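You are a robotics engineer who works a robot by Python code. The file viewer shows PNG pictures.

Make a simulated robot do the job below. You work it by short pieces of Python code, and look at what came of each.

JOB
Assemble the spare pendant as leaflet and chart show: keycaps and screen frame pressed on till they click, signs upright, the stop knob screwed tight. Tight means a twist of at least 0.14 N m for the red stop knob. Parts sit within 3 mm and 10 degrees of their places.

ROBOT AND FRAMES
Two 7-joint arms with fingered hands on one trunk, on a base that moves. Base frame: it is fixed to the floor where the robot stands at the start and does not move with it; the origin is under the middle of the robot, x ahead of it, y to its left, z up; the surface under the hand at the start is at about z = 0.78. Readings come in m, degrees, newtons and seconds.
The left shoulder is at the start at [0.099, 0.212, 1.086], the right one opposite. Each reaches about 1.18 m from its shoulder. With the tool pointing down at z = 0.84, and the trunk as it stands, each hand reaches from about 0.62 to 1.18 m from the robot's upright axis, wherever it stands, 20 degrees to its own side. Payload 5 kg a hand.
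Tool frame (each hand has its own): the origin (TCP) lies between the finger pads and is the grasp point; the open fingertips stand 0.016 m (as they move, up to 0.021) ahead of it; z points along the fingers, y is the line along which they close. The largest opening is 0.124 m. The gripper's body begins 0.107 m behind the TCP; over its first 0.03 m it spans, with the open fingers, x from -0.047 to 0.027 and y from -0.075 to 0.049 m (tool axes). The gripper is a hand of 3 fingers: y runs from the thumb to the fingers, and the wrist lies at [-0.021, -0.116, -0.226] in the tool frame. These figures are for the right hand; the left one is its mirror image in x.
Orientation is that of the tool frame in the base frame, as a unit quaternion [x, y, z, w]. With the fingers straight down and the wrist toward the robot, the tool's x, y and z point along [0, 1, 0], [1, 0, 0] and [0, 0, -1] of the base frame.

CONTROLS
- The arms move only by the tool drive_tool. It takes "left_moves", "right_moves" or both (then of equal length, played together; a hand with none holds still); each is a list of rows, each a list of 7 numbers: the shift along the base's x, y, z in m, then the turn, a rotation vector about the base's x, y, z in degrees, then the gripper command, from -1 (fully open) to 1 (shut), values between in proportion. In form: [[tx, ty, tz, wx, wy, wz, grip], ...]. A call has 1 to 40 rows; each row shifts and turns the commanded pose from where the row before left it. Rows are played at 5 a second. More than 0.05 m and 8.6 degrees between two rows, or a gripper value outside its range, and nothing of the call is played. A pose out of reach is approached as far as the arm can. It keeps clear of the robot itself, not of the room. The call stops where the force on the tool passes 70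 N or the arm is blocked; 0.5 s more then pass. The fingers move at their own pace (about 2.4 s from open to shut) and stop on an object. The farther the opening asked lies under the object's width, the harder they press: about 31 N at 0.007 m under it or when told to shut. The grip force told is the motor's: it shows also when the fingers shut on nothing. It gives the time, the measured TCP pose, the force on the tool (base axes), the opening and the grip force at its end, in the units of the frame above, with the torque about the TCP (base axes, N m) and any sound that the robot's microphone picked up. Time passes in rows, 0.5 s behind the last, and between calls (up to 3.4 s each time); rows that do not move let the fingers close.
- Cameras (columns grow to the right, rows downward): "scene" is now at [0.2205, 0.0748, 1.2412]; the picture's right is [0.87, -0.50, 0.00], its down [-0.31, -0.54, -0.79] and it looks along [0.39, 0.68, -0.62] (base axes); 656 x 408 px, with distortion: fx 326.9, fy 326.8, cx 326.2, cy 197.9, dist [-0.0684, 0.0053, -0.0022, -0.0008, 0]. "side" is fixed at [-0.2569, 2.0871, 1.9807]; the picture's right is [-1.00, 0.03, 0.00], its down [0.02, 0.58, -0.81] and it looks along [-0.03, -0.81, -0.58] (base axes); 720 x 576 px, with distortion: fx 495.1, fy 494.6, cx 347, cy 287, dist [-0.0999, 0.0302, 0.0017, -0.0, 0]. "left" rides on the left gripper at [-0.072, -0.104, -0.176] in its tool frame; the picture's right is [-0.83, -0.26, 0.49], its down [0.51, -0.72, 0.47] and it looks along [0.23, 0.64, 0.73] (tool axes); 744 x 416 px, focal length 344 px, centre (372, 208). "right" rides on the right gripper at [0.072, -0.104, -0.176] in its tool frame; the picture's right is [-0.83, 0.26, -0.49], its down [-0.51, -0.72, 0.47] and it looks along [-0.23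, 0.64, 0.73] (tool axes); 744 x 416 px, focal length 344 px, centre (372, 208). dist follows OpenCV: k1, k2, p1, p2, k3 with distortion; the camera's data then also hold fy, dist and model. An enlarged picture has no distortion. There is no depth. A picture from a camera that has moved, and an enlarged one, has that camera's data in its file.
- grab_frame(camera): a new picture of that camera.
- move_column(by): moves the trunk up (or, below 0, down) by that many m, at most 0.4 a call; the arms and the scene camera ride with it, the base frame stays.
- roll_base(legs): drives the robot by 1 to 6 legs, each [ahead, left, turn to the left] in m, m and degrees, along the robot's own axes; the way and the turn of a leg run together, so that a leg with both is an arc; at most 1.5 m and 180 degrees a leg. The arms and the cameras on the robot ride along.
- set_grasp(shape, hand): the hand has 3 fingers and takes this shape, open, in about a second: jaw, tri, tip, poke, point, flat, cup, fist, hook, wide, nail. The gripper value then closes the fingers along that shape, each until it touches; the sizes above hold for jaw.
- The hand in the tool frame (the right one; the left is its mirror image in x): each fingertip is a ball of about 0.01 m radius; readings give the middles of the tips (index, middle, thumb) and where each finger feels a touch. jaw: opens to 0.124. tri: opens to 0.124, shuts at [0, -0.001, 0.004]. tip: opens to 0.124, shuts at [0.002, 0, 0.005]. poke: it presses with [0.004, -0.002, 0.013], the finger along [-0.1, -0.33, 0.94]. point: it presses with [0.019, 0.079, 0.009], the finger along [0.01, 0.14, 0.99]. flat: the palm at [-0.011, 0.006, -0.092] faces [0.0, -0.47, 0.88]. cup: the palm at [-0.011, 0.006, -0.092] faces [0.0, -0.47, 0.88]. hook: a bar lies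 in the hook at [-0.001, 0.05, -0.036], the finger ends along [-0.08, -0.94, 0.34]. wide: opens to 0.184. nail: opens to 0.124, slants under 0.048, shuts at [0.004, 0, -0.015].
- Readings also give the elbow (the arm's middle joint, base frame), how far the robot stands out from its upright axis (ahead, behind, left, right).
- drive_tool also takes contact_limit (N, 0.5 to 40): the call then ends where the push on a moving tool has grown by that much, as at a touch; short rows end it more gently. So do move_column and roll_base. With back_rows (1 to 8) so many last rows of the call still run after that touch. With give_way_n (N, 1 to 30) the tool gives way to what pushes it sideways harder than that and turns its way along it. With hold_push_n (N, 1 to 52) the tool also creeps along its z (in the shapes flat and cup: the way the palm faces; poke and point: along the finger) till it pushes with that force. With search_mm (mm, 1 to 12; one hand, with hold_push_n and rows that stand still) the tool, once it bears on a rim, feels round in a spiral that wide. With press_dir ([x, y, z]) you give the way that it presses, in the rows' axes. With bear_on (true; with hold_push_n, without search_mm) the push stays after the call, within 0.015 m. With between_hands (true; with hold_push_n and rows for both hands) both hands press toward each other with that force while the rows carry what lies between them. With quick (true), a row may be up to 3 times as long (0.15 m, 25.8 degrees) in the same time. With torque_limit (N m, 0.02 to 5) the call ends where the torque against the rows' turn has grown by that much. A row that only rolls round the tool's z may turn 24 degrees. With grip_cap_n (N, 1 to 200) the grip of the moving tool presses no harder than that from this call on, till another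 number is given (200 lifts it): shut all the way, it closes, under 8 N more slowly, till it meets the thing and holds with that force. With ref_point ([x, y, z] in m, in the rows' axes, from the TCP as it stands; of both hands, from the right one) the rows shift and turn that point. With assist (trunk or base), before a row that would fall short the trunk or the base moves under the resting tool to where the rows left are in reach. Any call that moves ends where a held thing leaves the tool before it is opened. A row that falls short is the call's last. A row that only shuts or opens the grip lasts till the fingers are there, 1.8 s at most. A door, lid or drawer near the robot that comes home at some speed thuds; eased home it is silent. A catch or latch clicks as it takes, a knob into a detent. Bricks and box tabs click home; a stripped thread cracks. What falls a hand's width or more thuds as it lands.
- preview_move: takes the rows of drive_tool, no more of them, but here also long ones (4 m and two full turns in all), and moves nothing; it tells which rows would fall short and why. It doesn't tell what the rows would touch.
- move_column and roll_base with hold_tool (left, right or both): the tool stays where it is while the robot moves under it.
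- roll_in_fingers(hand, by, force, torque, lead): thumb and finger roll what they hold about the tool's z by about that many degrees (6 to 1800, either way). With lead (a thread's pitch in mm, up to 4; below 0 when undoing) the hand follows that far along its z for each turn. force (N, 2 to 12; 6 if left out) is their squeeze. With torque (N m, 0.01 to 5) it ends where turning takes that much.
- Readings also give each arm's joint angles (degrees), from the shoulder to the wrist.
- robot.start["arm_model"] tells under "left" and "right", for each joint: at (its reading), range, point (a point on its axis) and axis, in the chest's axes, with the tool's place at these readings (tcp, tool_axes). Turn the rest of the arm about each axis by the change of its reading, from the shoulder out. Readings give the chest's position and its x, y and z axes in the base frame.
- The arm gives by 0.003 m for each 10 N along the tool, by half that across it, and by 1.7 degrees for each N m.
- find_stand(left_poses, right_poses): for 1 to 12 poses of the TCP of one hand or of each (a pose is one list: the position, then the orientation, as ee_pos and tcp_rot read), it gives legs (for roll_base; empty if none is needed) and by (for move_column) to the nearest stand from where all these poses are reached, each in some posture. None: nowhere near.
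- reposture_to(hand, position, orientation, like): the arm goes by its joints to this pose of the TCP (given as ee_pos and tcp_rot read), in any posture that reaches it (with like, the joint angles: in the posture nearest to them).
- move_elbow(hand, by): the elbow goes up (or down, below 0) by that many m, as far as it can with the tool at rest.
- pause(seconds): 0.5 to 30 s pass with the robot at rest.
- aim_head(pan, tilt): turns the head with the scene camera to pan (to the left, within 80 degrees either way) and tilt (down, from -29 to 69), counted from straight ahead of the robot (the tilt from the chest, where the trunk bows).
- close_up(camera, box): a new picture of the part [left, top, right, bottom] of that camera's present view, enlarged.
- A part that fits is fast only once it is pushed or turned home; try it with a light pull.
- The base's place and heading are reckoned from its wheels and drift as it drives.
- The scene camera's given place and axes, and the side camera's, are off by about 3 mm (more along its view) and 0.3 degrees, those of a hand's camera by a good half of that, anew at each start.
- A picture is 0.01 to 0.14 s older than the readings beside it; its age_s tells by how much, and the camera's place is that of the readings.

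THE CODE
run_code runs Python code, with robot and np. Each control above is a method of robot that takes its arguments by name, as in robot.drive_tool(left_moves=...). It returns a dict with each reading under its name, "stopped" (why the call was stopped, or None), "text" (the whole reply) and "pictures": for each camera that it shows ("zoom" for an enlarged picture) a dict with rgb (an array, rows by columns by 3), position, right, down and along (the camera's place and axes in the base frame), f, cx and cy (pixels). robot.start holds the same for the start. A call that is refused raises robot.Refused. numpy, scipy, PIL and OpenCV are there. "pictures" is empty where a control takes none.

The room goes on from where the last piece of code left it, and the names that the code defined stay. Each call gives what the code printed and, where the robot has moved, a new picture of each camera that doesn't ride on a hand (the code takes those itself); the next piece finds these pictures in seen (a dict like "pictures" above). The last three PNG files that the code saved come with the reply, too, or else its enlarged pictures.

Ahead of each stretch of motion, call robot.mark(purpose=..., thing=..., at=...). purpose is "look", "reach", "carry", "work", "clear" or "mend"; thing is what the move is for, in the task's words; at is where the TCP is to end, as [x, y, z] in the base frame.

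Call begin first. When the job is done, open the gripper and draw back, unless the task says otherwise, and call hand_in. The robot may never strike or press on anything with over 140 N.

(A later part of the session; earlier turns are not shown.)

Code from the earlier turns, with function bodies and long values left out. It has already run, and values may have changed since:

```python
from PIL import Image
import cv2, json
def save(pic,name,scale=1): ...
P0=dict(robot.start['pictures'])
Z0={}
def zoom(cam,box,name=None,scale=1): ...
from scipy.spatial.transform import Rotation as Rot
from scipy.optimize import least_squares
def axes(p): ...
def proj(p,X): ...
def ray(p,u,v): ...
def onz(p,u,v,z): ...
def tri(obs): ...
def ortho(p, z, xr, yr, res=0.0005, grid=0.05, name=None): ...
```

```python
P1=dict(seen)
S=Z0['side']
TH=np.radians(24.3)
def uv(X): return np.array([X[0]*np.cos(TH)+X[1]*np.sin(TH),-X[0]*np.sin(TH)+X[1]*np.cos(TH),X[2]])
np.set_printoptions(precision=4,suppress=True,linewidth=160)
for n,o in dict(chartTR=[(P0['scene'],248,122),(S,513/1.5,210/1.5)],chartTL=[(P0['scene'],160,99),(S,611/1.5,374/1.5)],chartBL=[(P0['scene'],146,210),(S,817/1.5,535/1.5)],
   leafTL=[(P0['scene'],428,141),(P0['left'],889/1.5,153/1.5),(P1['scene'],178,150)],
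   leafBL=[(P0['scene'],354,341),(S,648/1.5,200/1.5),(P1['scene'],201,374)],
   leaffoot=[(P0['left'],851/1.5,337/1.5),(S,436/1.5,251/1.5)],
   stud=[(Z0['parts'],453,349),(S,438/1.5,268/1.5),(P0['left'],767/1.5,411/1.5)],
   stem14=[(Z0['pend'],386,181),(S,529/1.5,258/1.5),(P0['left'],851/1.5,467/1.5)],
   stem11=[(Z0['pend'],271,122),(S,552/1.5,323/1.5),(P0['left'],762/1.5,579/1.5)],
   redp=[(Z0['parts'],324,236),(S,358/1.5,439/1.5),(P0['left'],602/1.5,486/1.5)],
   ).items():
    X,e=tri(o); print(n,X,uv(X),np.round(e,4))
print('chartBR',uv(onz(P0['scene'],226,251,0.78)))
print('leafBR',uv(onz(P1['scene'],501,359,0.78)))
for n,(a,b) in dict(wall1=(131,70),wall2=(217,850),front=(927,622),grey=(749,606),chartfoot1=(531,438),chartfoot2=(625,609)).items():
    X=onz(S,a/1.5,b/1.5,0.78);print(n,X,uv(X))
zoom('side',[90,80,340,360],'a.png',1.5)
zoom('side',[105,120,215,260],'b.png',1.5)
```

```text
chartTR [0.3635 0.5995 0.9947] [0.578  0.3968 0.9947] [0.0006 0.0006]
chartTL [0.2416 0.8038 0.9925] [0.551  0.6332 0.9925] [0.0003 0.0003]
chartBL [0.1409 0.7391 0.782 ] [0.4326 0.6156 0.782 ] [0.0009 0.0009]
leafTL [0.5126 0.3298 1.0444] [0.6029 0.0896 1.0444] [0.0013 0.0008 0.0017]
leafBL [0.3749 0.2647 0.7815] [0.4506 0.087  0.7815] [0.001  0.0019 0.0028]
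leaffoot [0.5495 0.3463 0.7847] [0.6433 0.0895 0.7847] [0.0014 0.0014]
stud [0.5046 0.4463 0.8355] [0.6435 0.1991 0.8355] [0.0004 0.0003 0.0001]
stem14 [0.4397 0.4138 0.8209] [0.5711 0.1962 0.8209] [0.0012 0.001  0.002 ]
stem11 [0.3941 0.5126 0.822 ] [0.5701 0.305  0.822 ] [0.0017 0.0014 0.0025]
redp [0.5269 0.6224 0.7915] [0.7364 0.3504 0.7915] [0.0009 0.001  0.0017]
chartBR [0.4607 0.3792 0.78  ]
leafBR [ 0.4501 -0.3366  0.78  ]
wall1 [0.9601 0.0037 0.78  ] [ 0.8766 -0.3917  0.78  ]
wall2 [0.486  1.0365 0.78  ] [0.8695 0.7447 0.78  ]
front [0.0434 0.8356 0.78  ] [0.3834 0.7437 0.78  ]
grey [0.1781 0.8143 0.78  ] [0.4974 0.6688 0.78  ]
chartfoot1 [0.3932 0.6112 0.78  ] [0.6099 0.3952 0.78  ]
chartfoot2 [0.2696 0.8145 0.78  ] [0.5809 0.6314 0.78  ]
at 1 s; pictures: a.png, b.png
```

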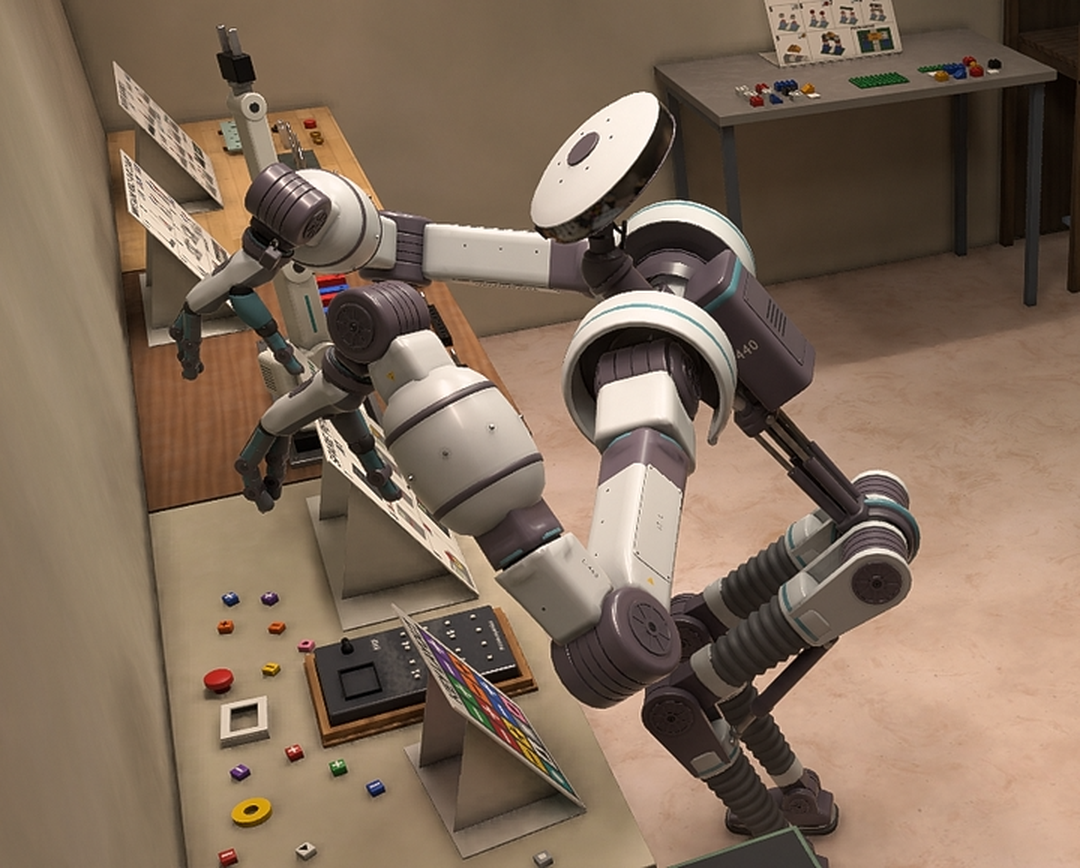

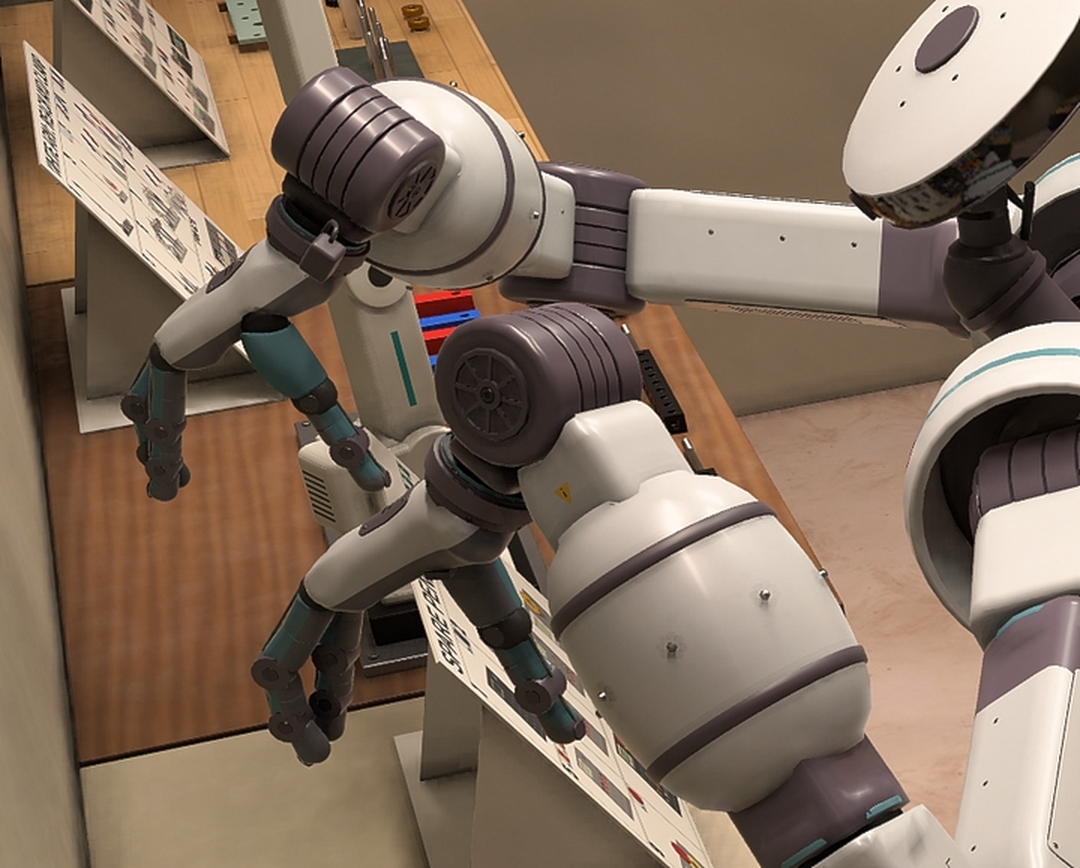

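```python
def xy(U):
    U=np.asarray(U,float); c,s=np.cos(TH),np.sin(TH)
    return np.stack([U[...,0]*c-U[...,1]*s,U[...,0]*s+U[...,1]*c,U[...,2]],-1)
def orthoT(p,z,ur,vr,res=0.0002,grid=0.01,name=None):
    us=np.arange(ur[1],ur[0],-res); vs=np.arange(vr[1],vr[0],-res)
    G=xy(np.stack(list(np.meshgrid(us,vs,indexing='ij'))+[np.full((len(us),len(vs)),z)],-1))
    q=proj(p,G).astype(np.float32)-0.5
    im=cv2.remap(p['rgb'],q[...,0],q[...,1],cv2.INTER_CUBIC)
    if grid:
        ov=im.copy()
        for x in np.arange(np.ceil(ur[0]/grid)*grid,ur[1],grid):
            i=int(round((ur[1]-x)/res)); cv2.line(ov,(0,i),(im.shape[1],i),(0,255,255),1)
            for q_ in (im,ov): cv2.putText(q_,'%d'%round(x*1000),(0,i-2),0,0.4,(255,255,0),1)
        for y in np.arange(np.ceil(vr[0]/grid)*grid,vr[1],grid):
            j=int(round((vr[1]-y)/res)); cv2.line(ov,(j,0),(j,im.shape[0]),(0,255,255),1)
            for q_ in (im,ov): cv2.putText(q_,'%d'%round(y*1000),(j+2,10),0,0.4,(255,255,0),1)
        im=cv2.addWeighted(im,0.75,ov,0.25,0)
    if name: Image.fromarray(im).save(name)
    return im
def boxaround(cam_pic,X,half,W,H):
    q=proj(cam_pic,X); hw=half; hh=half*H/W
    l=min(max(q[0]-hw,0),W-2*hw); t=min(max(q[1]-hh,0),H-2*hh)
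    return [float(l),float(t),float(l+2*hw),float(t+2*hh)]
Z0['side_b']=zoom('side',[100,305,220,401])
orthoT(Z0['side_b'],0.7915,[0.47,0.88],[0.3,0.72],res=0.0004,grid=0.02,name='a.png')
orthoT(Z0['left'],0.7915,[0.62,0.88],[-0.1,0.38],res=0.0004,grid=0.02,name='b.png')
orthoT(Z0['pend'],0.8215,[0.42,0.72],[0.13,0.38],res=0.0003,grid=0.02,name='c.png')
```

```text
at 1 s; pictures: a.png, b.png, c.png
```

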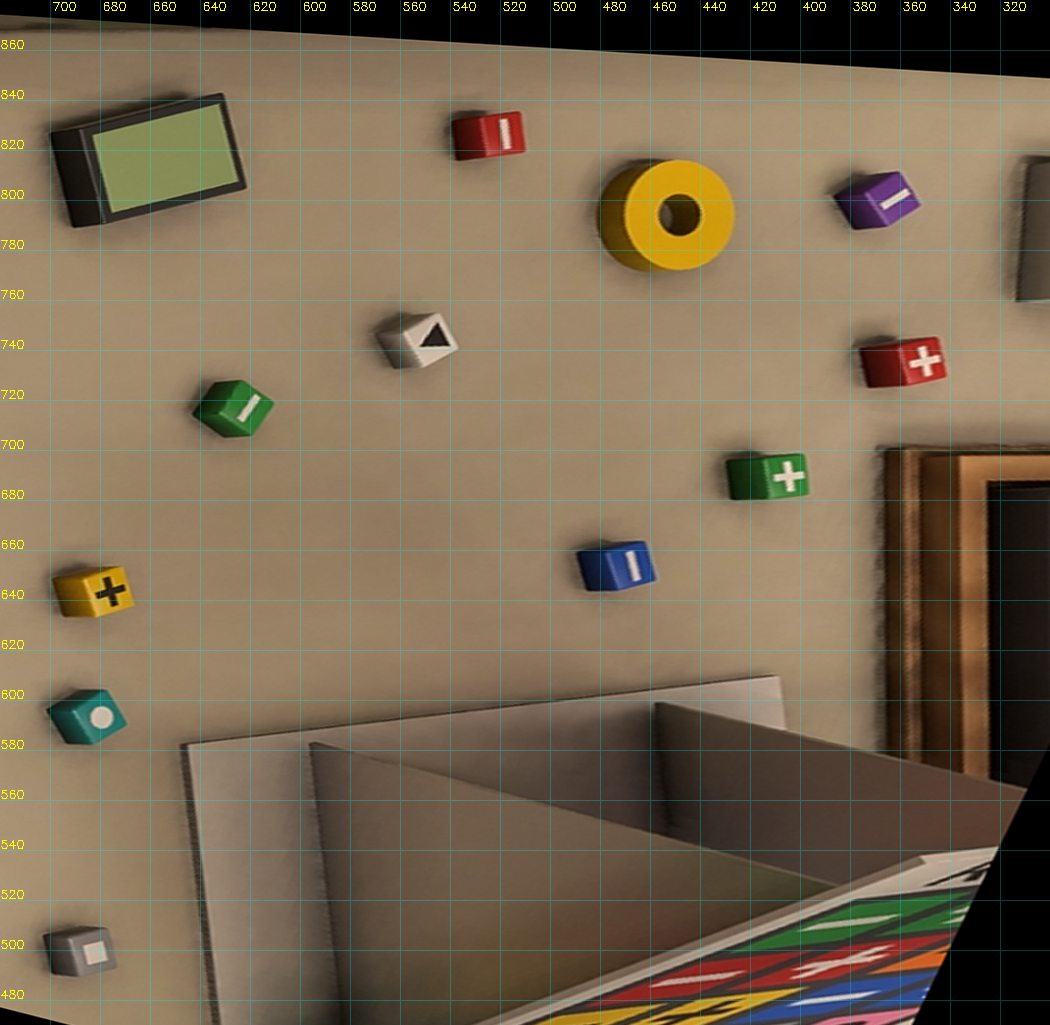

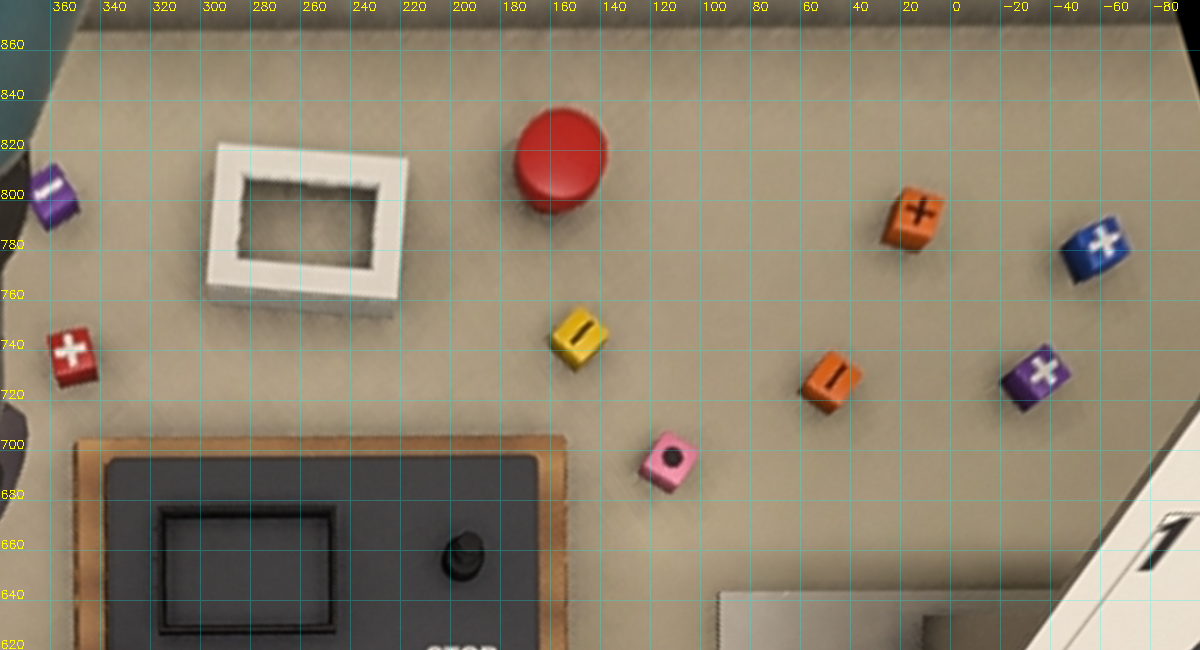

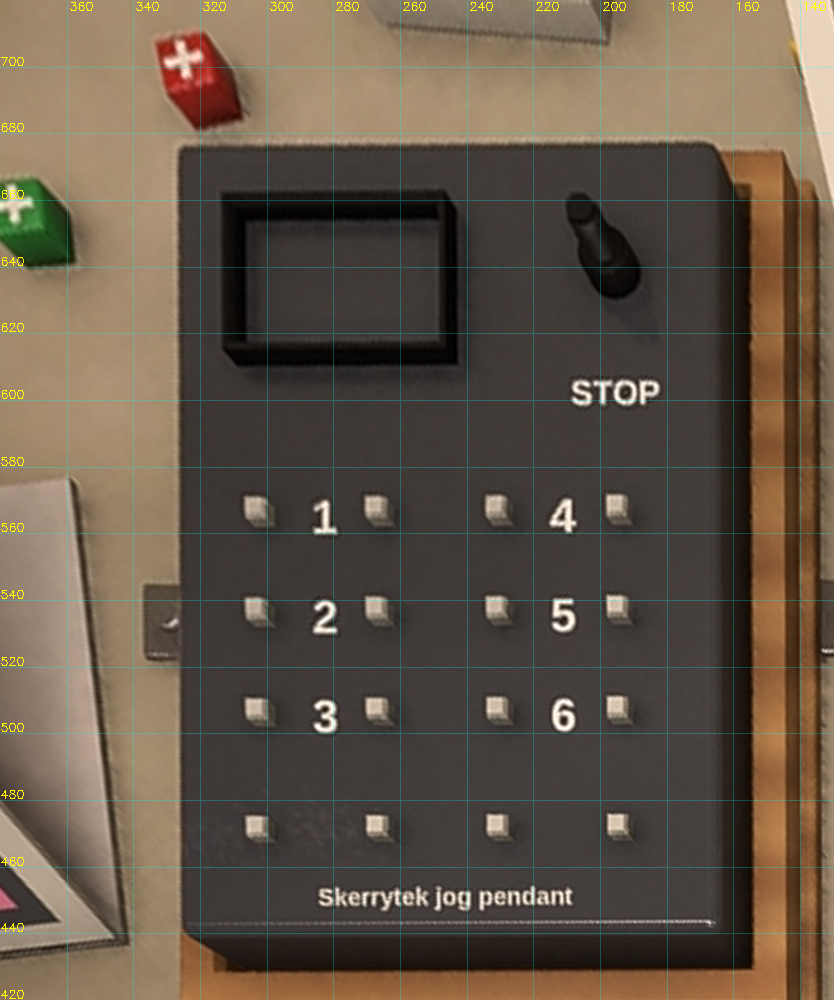

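```python
AM=robot.start['arm_model']
def fk(hand,q,cp,cA):
    m=AM[hand]; R=np.eye(3); t=np.zeros(3); pts=[]; axs=[]
    for i in range(7):
        p=np.array(m['point'][i]); a=np.array(m['axis'][i]); a=a/np.linalg.norm(a)
        pts.append(R@p+t); axs.append(R@a)
        Ri=Rot.from_rotvec(a*np.radians(q[i]-m['at'][i])).as_matrix()
        t=R@(p-Ri@p)+t; R=R@Ri
    tcp=R@np.array(m['tcp'])+t; T=R@np.array(m['tool_axes']).T
    C=np.array(cA).T
    return np.array(pts)@C.T+cp, np.array(axs)@C.T, C@tcp+cp, C@T
s=robot.start
pts,axs,tcp,T=fk('left',s['left_joint angles'],np.array(s['chest position']),s['chest axes'])
print(pts,tcp,T,s['left_elbow'])
pts,axs,tcp,T=fk('left',s['left_joint angles'],np.array(s['chest position']),np.array(s['chest axes']).T)
print(pts,tcp,T)
def Rtool(psi,lean=(0,0)):
    # psi: heading of tool y in table frame (deg)
    R0=np.array([[0,1,0],[1,0,0],[0,0,-1.]]).T
    return Rot.from_euler('z',TH+np.radians(psi)).as_matrix()@R0
def pose(u,v,z,psi): return list(map(float,xy([u,v,z])))+list(map(float,Rot.from_matrix(Rtool(psi)).as_quat()))
L=[pose(.817,.655,.79,15),pose(.635,.28,.83,0),pose(.47,.2,.83,0),pose(.47,.3,.83,-90),pose(.783,-.061,.79,-68),pose(.731,-.037,.79,-52),pose(.499,.682,.79,-84),pose(.653,.467,.79,-82),pose(.827,.519,.79,3)]
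print(robot.find_stand(left_poses=L)['text'])
```

```text
[[0.0986 0.1287 1.0855]
 [0.0986 0.2124 1.0855]
 [0.0886 0.3498 1.045 ]
 [0.0862 0.6798 0.9779]
 [0.1688 0.6584 1.0962]
 [0.3204 0.5429 1.3283]
 [0.3535 0.5429 1.2844]] [0.436  0.5217 1.1027] [[-0.0004  1.     -0.0008]
 [ 1.      0.0004 -0.0001]
 [-0.0002 -0.0008 -1.    ]] [0.0888, 0.6788, 0.9805]
[[ 0.0986  0.1287  1.1091]
 [ 0.0986  0.2124  1.1091]
 [ 0.1342  0.3498  1.0872]
 [ 0.1973  0.6798  1.0646]
 [ 0.1098  0.6584  1.1792]
 [-0.0653  0.5429  1.3941]
 [-0.0134  0.5429  1.4123]] [0.1847 0.5217 1.4358] [[ 0.      0.3046  0.9525]
 [ 1.      0.0004 -0.0001]
 [-0.0004  0.9525 -0.3046]]
legs: [[-0.225, 0.075, 0.0]]
by: -0.2
at 1 s; pictures: scene, side
```

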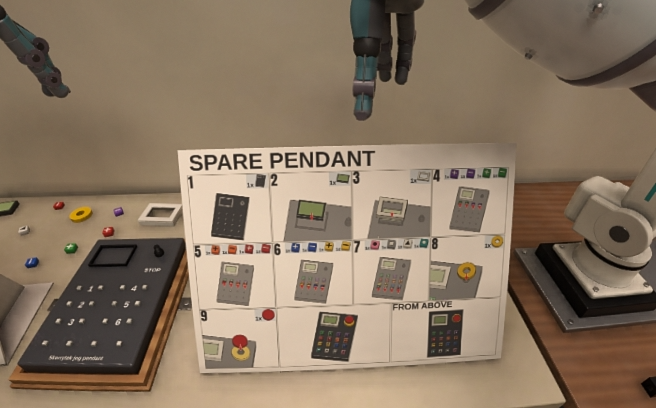

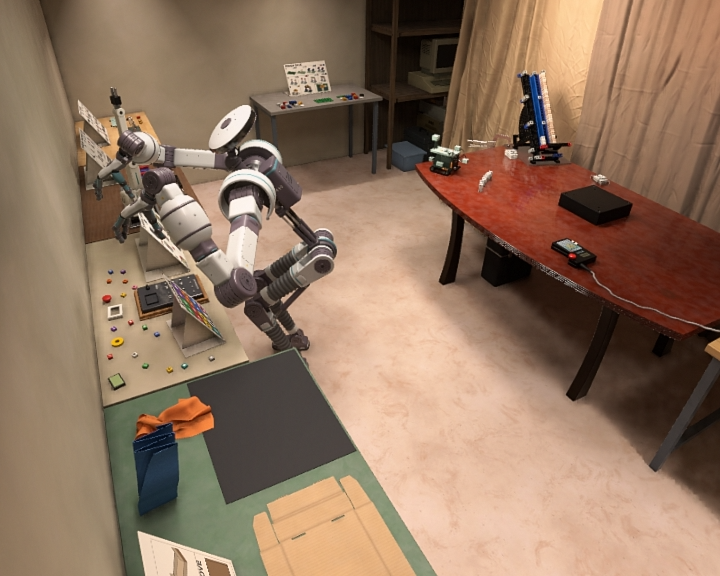

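```python
from scipy.spatial import cKDTree, ConvexHull
def hullpts(V,step=0.006):
    V=np.array(V,float); H=ConvexHull(V); out=[]
    for s_ in H.simplices:
        a,b,c=V[s_]; n=int(max(np.linalg.norm(b-a),np.linalg.norm(c-a),np.linalg.norm(c-b))/step)+1
        for i in range(n+1):
            for j in range(n+1-i): out.append(a+(b-a)*i/n+(c-a)*j/n)
    return np.array(out)
CH=[[.580,.397,.996],[.553,.635,.996],[.431,.617,.78],[.459,.379,.78],[.612,.397,.78],[.583,.636,.78]]
LF=[[.605,.091,1.046],[.605,-.337,1.046],[.449,.089,.78],[.449,-.337,.78],[.644,.091,.78],[.644,-.337,.78]]
KD={'chart':cKDTree(hullpts(CH)),'leaf':cKDTree(hullpts(LF))}
WALL=0.868
def uvs(X):
    X=np.asarray(X,float); c,s=np.cos(TH),np.sin(TH)
    return np.stack([X[...,0]*c+X[...,1]*s,-X[...,0]*s+X[...,1]*c,X[...,2]],-1)
HANDS=[([0.021,-0.08,-0.178],0.046),([0.012,-0.04,-0.145],0.036),([0.006,0.0,-0.115],0.033),([0.006,0.025,-0.09],0.03),([0.004,0.042,-0.05],0.026),([0,-0.04,-0.10],0.024),([0,-0.045,-0.055],0.018),([-0.072,-0.104,-0.176],0.024)]
def spheres(hand,pts,axs,tcp,T):
    sh,el,wr=pts[1],pts[3],pts[5]; C=[];Rr=[];N=[]
    for f in (0.3,0.45,0.6,0.75,0.9): C.append(sh+(el-sh)*f);Rr.append(0.068);N.append('upper')
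    C.append(el);Rr.append(0.08);N.append('elbow')
    d=(pts[4]-wr); d/=np.linalg.norm(d)
    for t,r_ in ((0.07,0.055),(0.12,0.075),(0.17,0.084),(0.22,0.08),(0.27,0.062),(0.33,0.068),(0.38,0.068)): C.append(wr+d*t);Rr.append(r_);N.append('fore')
    for t in (-0.025,0,0.025): C.append(wr+axs[5]*t);Rr.append(0.049);N.append('wrist')
    for c,r_ in HANDS:
        c=np.array(c,float)
        if hand=='right': c[0]*=-1
        C.append(tcp+T@c);Rr.append(r_);N.append('hand')
    return np.array(C),np.array(Rr),N
def clear(hand,q,cp,cA,detail=False):
    C,Rr,N=spheres(hand,*fk(hand,q,cp,cA)); U=uvs(C)
    D={k:t.query(U)[0]-Rr for k,t in KD.items()}; D['wall']=WALL-U[:,0]-Rr
    if detail: return {k:(round(float(v.min()),3),N[int(v.argmin())]) for k,v in D.items()}
    return D
def ik(hand,pos,R,q0,cp,cA,elbow_z=None,wq=1e-4):
    rg=np.array(AM[hand]['range'],float)
    def f(q):
        pts,axs,tcp,T=fk(hand,q,cp,cA)
        e=list((tcp-pos)*100)+list(Rot.from_matrix(T@R.T).as_rotvec()*30)+list((q-q0)*wq)
        if elbow_z is not None: e.append((pts[3][2]-elbow_z)*3)
        return np.array(e)
    r_=least_squares(f,np.clip(q0,rg[:,0]+1,rg[:,1]-1),bounds=(rg[:,0],rg[:,1]),max_nfev=40)
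    return r_.x,float(np.abs(r_.fun[:6]).max())
def chest(u,v,head,z=1.36,pitch=15,x=0.03):
    Rz=Rot.from_euler('z',TH+np.radians(head)).as_matrix()
    return xy([u,v,0])+Rz@np.array([x,0,z]),(Rz@Rot.from_euler('y',pitch,degrees=True).as_matrix()).T
def Rt(psi,roll=0,pitch=0):
    return Rtool(psi)@Rot.from_euler('y',roll,degrees=True).as_matrix()@Rot.from_euler('x',pitch,degrees=True).as_matrix()
tasks={'screen':(.817,.655,.795,-75,15),'pl_scr':(.636,.28,.83,-90,15),'frame':(.791,.257,.795,-94,10),'purple+':(.731,-.037,.79,-52,0),'blue+':(.783,-.061,.79,-68,0),'orange-':(.73,.046,.79,-34,0),'pink':(.697,.111,.79,-33,0),
 'blue-':(.653,.467,.79,-82,0),'green+':(.689,.405,.79,-85,0),'green+0':(.689,.405,.79,5,0),'teal':(.593,.679,.79,-65,0),'grey':(.499,.682,.79,-84,0),'yel+':(.643,.676,.79,-75,0),'green-':(.717,.621,.79,-38,0),'tri':(.745,.547,.79,23,0),'red-':(.827,.519,.79,-87,15),
 'k11_0':(.568,.304,.825,0,0),'k11_90':(.568,.304,.825,-90,0),'k44_0':(.473,.196,.825,0,0),'k44_90':(.473,.196,.825,-90,0),'k41_90':(.473,.304,.825,-90,0),'k14_0':(.568,.196,.825,0,0)}
import time
for st in [(0,0,-24.3),(-0.05,0.1,0)]:
    cp,cA=chest(*st); print(st,uvs(fk('left',AM['left']['at'],cp,cA)[0][1]))
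    for n,(u,v,z,psi,roll) in tasks.items():
        out=[]
        for ez in (1.1,1.25):
            q,e=ik('left',xy([u,v,z]),Rt(psi,roll),np.array([20,60,60,90,60,-40,0.]),cp,cA,ez)
            out.append('%s e%.2f ez%.2f %s'%(np.round(q).astype(int),e,fk('left',q,cp,cA)[0][3][2],[v_[0] for v_ in clear('left',q,cp,cA,True).values()]))
        print(n.ljust(8),*out,sep=' | ')
```

```text
(0, 0, -24.3) [0.1321 0.1726 1.3548]
screen   | [  44   51   49   24   44  -88 -126] e0.01 ez1.12 [-0.014, 0.338, 0.023] | [  45   69  -52   24  144  -69 -128] e0.01 ez1.20 [0.037, 0.402, 0.023]
pl_scr   | [-15  54  20 108  86 -59 -77] e0.00 ez1.10 [0.003, 0.121, 0.211] | [-31  75  16 108 104 -36 -80] e0.00 ez1.25 [0.003, 0.121, 0.212]
frame    | [ 24  58 -13  79  95 -65 -86] e0.00 ez1.10 [-0.025, 0.167, 0.032] | [ 55  73 -68  79 125 -45 -95] e0.03 ez1.23 [0.045, 0.167, 0.036]
purple+  | [ 45  53 -52  99  48 -45  13] e0.00 ez1.10 [0.032, -0.018, 0.082] | [ 63  58 -77  99  48 -36  25] e0.05 ez1.17 [0.067, -0.018, 0.082]
blue+    | [ 53  48 -54  86  71 -46 -20] e0.00 ez1.10 [0.028, 0.026, 0.04] | [  88   52 -107   86   89  -22  -12] e0.00 ez1.25 [0.149, 0.036, 0.039]
orange-  | [ 33  57 -41 105  36 -49  33] e0.00 ez1.10 [0.029, -0.019, 0.075] | [ 57  65 -73 105  34 -41  50] e0.03 ez1.19 [0.048, -0.014, 0.075]
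pink     | [ 16  59 -24 110  36 -48  29] e0.00 ez1.10 [0.022, -0.007, 0.108] | [ 43  72 -62 110  32 -38  50] e0.01 ez1.20 [0.03, -0.007, 0.108]
blue-    | [ -9  55  25  80  96 -77 -87] e0.00 ez1.10 [-0.033, 0.31, 0.159] | [-26  76  11  80 128 -55 -97] e0.00 ez1.25 [-0.022, 0.31, 0.155]
green+   | [ -1  57  14  81  96 -75 -84] e0.00 ez1.10 [-0.033, 0.253, 0.118] | [  0  79 -15  81 128 -53 -94] e0.00 ez1.25 [0.011, 0.253, 0.115]
green+0  | [-19  52  20 107  31 -51  40] e0.00 ez1.10 [-0.029, 0.209, 0.112] | [-35  74  15 107  26 -39  72] e0.00 ez1.25 [-0.029, 0.209, 0.112]
teal     | [-15  51  45  61  94 -84 -96] e0.00 ez1.10 [0.014, 0.482, 0.228] | [ -42   70   27   61  139  -62 -107] e0.00 ez1.25 [0.014, 0.501, 0.228]
grey     | [ -22   47   50   67   93  -95 -111] e0.00 ez1.10 [-0.013, 0.495, 0.3] | [ -50   64   37   67  130  -72 -120] e0.00 ez1.25 [-0.013, 0.515, 0.297]
yel+     | [   1   55   37   49   87  -92 -106] e0.00 ez1.10 [0.025, 0.451, 0.174] | [ -15   78   -5   49  147  -69 -118] e0.00 ez1.25 [0.056, 0.478, 0.169]
green-   | [ -8  54  33  66  91 -61 -64] e0.00 ez1.10 [-0.011, 0.468, 0.089] | [-29  75  15  66 137 -39 -77] e0.00 ez1.25 [0.008, 0.488, 0.089]
tri      | [-14  53  24  91  33 -52  44] e0.00 ez1.10 [-0.025, 0.33, 0.06] | [-32  75  16  91  35 -38  73] e0.00 ez1.25 [-0.001, 0.33, 0.06]
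red-     | [  25   56    9   49   92  -78 -113] e0.00 ez1.10 [-0.029, 0.388, 0.022] | [  33   71  -37   49  132  -62 -120] e0.01 ez1.20 [0.031, 0.401, 0.022]
k11_0    | [-30  46  22 128  21 -59  46] e0.00 ez1.10 [0.048, 0.149, 0.232] | [-46  69  22 128  14 -51  78] e0.00 ez1.25 [0.048, 0.149, 0.232]
k11_90   | [-18  52  23 108  91 -72 -72] e0.00 ez1.10 [-0.029, 0.146, 0.222] | [-36  73  22 108 109 -49 -77] e0.00 ez1.25 [-0.029, 0.146, 0.224]
k44_0    | [-28  48   3 140   2 -69  65] e0.00 ez1.10 [0.159, 0.084, 0.327] | [-16  79 -23 140  -2 -69 101] e0.00 ez1.25 [0.159, 0.084, 0.327]
k44_90   | [-23  50  17 124  80 -64 -57] e0.00 ez1.10 [0.059, 0.043, 0.311] | [-37  74  14 124  90 -38 -54] e0.00 ez1.25 [0.059, 0.043, 0.31]
k41_90   | [-30  44  31 118  87 -73 -72] e0.00 ez1.10 [0.033, 0.148, 0.317] | [-51  64  33 118 102 -48 -74] e0.00 ez1.25 [0.033, 0.148, 0.318]
k14_0    | [-15  55   0 132  12 -68  65] e0.00 ez1.10 [0.136, 0.079, 0.232] | [  4  80 -33 132   9 -63  95] e0.00 ez1.25 [0.123, 0.079, 0.232]
(-0.05, 0.1, 0) [-0.0007  0.3117  1.3548]
screen   | [  77   31  -36    9   90  -70 -121] e0.61 ez1.18 [0.014, 0.439, 0.03] | [  77   31  -43    9   97  -70 -121] e0.61 ez1.18 [0.016, 0.437, 0.03]
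pl_scr   | [ 54  47 -55  95  83 -54 -66] e0.00 ez1.10 [0.003, 0.121, 0.207] | [  86   52 -100   95  103  -32  -68] e0.01 ez1.24 [0.003, 0.121, 0.208]
frame    | [ 67  26 -55  54  90 -66 -88] e0.00 ez1.10 [-0.026, 0.167, 0.033] | [  92   28 -114   54  144  -45 -101] e0.00 ez1.24 [0.05, 0.167, 0.036]
purple+  | [ 71  15 -77  70  57 -45   3] e0.00 ez1.10 [0.067, -0.018, 0.082] | [ 79  16 -91  70  63 -37   9] e0.08 ez1.15 [0.077, -0.018, 0.082]
blue+    | [ 71   3 -65  47  73 -51 -38] e0.00 ez1.10 [0.1, -0.01, 0.04] | [ 81   6 -90  47  96 -40 -36] e0.04 ez1.16 [0.109, 0.005, 0.039]
orange-  | [ 69  23 -76  80  41 -48  28] e0.01 ez1.09 [0.039, -0.02, 0.075] | [  88   22 -107   80   47  -35   49] e0.05 ez1.21 [0.069, -0.014, 0.075]
pink     | [ 65  31 -74  88  40 -49  28] e0.01 ez1.09 [0.019, -0.007, 0.108] | [  86   31 -105   88   43  -37   50] e0.06 ez1.21 [0.034, -0.007, 0.107]
blue-    | [ 53  48 -45  71  95 -71 -79] e0.00 ez1.10 [-0.035, 0.31, 0.159] | [ 75  54 -86  71 120 -55 -84] e0.02 ez1.20 [-0.022, 0.31, 0.159]
green+   | [ 59  42 -51  67  95 -71 -78] e0.00 ez1.10 [-0.034, 0.253, 0.116] | [ 77  47 -86  67 119 -56 -83] e0.01 ez1.19 [-0.0, 0.253, 0.118]
green+0  | [ 51  50 -57  95  28 -56  54] e0.00 ez1.10 [-0.029, 0.209, 0.112] | [ 62  53 -73  95  30 -53  62] e0.05 ez1.15 [-0.029, 0.21, 0.112]
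teal     | [ 37  54 -21  65  95 -74 -83] e0.00 ez1.10 [0.014, 0.526, 0.228] | [ 61  66 -69  65 125 -57 -89] e0.02 ez1.21 [0.014, 0.526, 0.228]
grey     | [ 26  57 -12  73  96 -84 -97] e0.00 ez1.10 [-0.013, 0.525, 0.306] | [  48   71  -58   73  122  -67 -103] e0.02 ez1.21 [-0.013, 0.525, 0.304]
yel+     | [ 51  47 -24  50  89 -84 -95] e0.00 ez1.10 [0.056, 0.52, 0.178] | [  84   57 -106   50  147  -62 -107] e0.00 ez1.24 [0.056, 0.52, 0.173]
green-   | [ 49  49 -33  62  86 -55 -51] e0.00 ez1.10 [0.008, 0.494, 0.089] | [ 66  57 -71  62 110 -41 -54] e0.02 ez1.19 [0.008, 0.495, 0.09]
tri      | [ 51  49 -49  81  29 -57  56] e0.00 ez1.10 [-0.025, 0.33, 0.06] | [ 67  54 -75  81  34 -51  69] e0.04 ez1.17 [-0.011, 0.331, 0.06]
red-     | [  68   22   -3   26   55  -81 -117] e0.01 ez1.12 [-0.025, 0.379, 0.022] | [  85   32 -106   26  152  -62 -122] e0.01 ez1.20 [0.037, 0.401, 0.022]
k11_0    | [ 45  52 -57 117  20 -68  62] e0.01 ez1.09 [0.048, 0.149, 0.232] | [ 65  56 -83 117  22 -63  76] e0.01 ez1.17 [0.048, 0.149, 0.232]
k11_90   | [ 52  49 -53  95  90 -66 -62] e0.00 ez1.10 [-0.029, 0.146, 0.218] | [ 82  55 -96  95 110 -45 -66] e0.00 ez1.23 [-0.029, 0.146, 0.22]
k44_0    | [ 45  45 -67 127   9 -82  72] e0.03 ez1.05 [0.159, 0.085, 0.327] | [ 44  45 -66 127   9 -82  72] e0.07 ez1.05 [0.158, 0.085, 0.327]
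k44_90   | [ 53  49 -64 111  79 -57 -43] e0.00 ez1.10 [0.059, 0.043, 0.306] | [  88   51 -109  111   93  -33  -41] e0.00 ez1.25 [0.059, 0.043, 0.306]
k41_90   | [ 40  55 -47 109  86 -63 -57] e0.00 ez1.10 [0.03, 0.148, 0.311] | [  82   62 -101  109  102  -39  -59] e0.00 ez1.25 [0.031, 0.148, 0.312]
k14_0    | [ 45  39 -58 115  14 -78  62] e0.07 ez1.02 [0.119, 0.079, 0.232] | [ 50  41 -64 115  15 -77  66] e0.09 ez1.05 [0.117, 0.079, 0.232]
at 1 s; pictures: none, as the robot has not moved
```

```python
ST={}
def show(r,h='left'):
    ST.update({k:v for k,v in r.items() if k not in('pictures','text')})
    p=np.array(r[h+'_ee_pos']); 
    print('t',r['time_s'],'stop',r['stopped'],'uvz',uvs(p),'F',r[h+'_contact_force'],'T',r[h+'_wrist_torque'],'gap',r[h+'_finger_gap'],'gf',r[h+'_finger_force'])
    known=('time_s','left_','right_','trunk travel','robot x','stands out','chest','head pan')
    for l in r['text'].split('\n'):
        if not l.startswith(known) or 'touch' in l or 'mean' in l: print('  >',l)
robot.mark(purpose='reach',thing='screen',at=[0.4375,0.5212,1.103])
r=robot.move_column(by=0.25,hold_tool='left'); show(r); print(r['text'])
r=robot.aim_head(pan=52,tilt=50); show(r)
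```

```text
t 5.9 stop None uvz [0.6127 0.2956 1.1019] F [0.8, 0.0, 0.6] T [0.03, -0.03, 0.0] gap 0.1236 gf 0.0
time_s: 5.9
left_ee_pos: [0.4368, 0.5216, 1.1019]
left_tcp_rot: [0.707, 0.707, 0.0, -0.001]
left_contact_force: [0.8, 0.0, 0.6]
left_wrist_torque: [0.03, -0.03, 0.0]
left_finger_gap: 0.1236
left_finger_force: 0.0
left_shape: jaw
left_fingertips: [[-0.0091, 0.0714, 0.0041], [0.0164, 0.0711, 0.0051], [0.0002, -0.0719, 0.0021]]
left_joint angles: [0.4, 48.5, 43.5, 132.6, 61.7, -95.2, 9.8]
left_elbow: [-0.0198, 0.587, 1.0443]
right_ee_pos: [0.6835, 0.1298, 1.3363]
right_tcp_rot: [0.708, 0.706, 0.002, -0.001]
right_contact_force: [0.1, 0.7, 0.5]
right_wrist_torque: [0.02, 0.02, 0.01]
right_finger_gap: 0.1237
right_finger_force: 0.0
right_shape: jaw
right_fingertips: [[0.0092, 0.0712, 0.0038], [-0.0162, 0.0721, 0.0051], [0.0003, -0.0722, 0.0025]]
right_joint angles: [99.8, 8.8, -55.3, 98.1, 47.2, -115.0, 66.0]
right_elbow: [0.512, -0.2559, 1.3154]
trunk travel left (down, up): [-0.525, 0.038]
robot x, y, heading: [0.0026, -0.0005, 0.1]
stands out: [0.778, 0.26, 0.675, 0.336]
chest position: [0.0162, -0.0009, 1.3463]
chest axes: [[0.964, 0.0, -0.2659], [0.0, 1.0, -0.0001], [0.2659, 0.0001, 0.964]]
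head pan, tilt: [22.0, 38.1]
t 7.3 stop None uvz [0.6124 0.2951 1.103 ] F [0.7, -0.2, 0.6] T [-0.02, -0.02, 0.04] gap 0.1236 gf 0.1
at 7 s; pictures: scene, side
```

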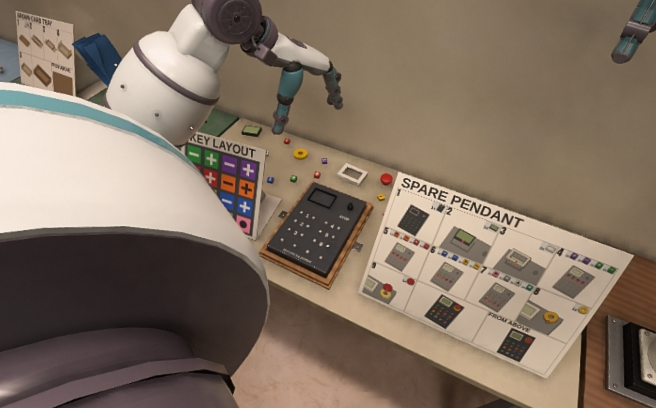

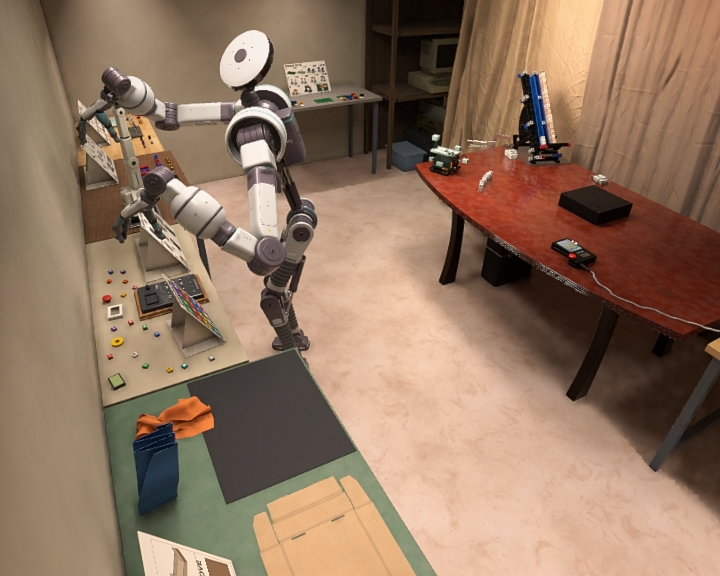

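```python
P2=dict(seen)
Z0['left2']=zoom('left',[340,90,744,416])
Z0['scene3']=zoom('scene',[235,115,405,295])
r=robot.set_grasp(shape='nail',hand='left'); show(r); print(r['left_fingertips'])
zoom('side',[100,170,220,266],'a.png',1.5)
zoom('scene',[245,40,355,140],'b.png',1.5)
r=robot.grab_frame(camera='left'); save(r['pictures']['left'],'c.png',1.5)
```

```text
t 8.2 stop None uvz [0.6124 0.2951 1.1033] F [0.4, 0.1, -0.8] T [-0.03, 0.01, -0.01] gap 0.1163 gf 0.0
[[-0.0002, 0.071, 0.003], [0.0144, -0.0035, -0.0511], [0.0002, -0.0719, 0.0021]]
at 10 s; pictures: scene, side, a.png, b.png, c.png
```

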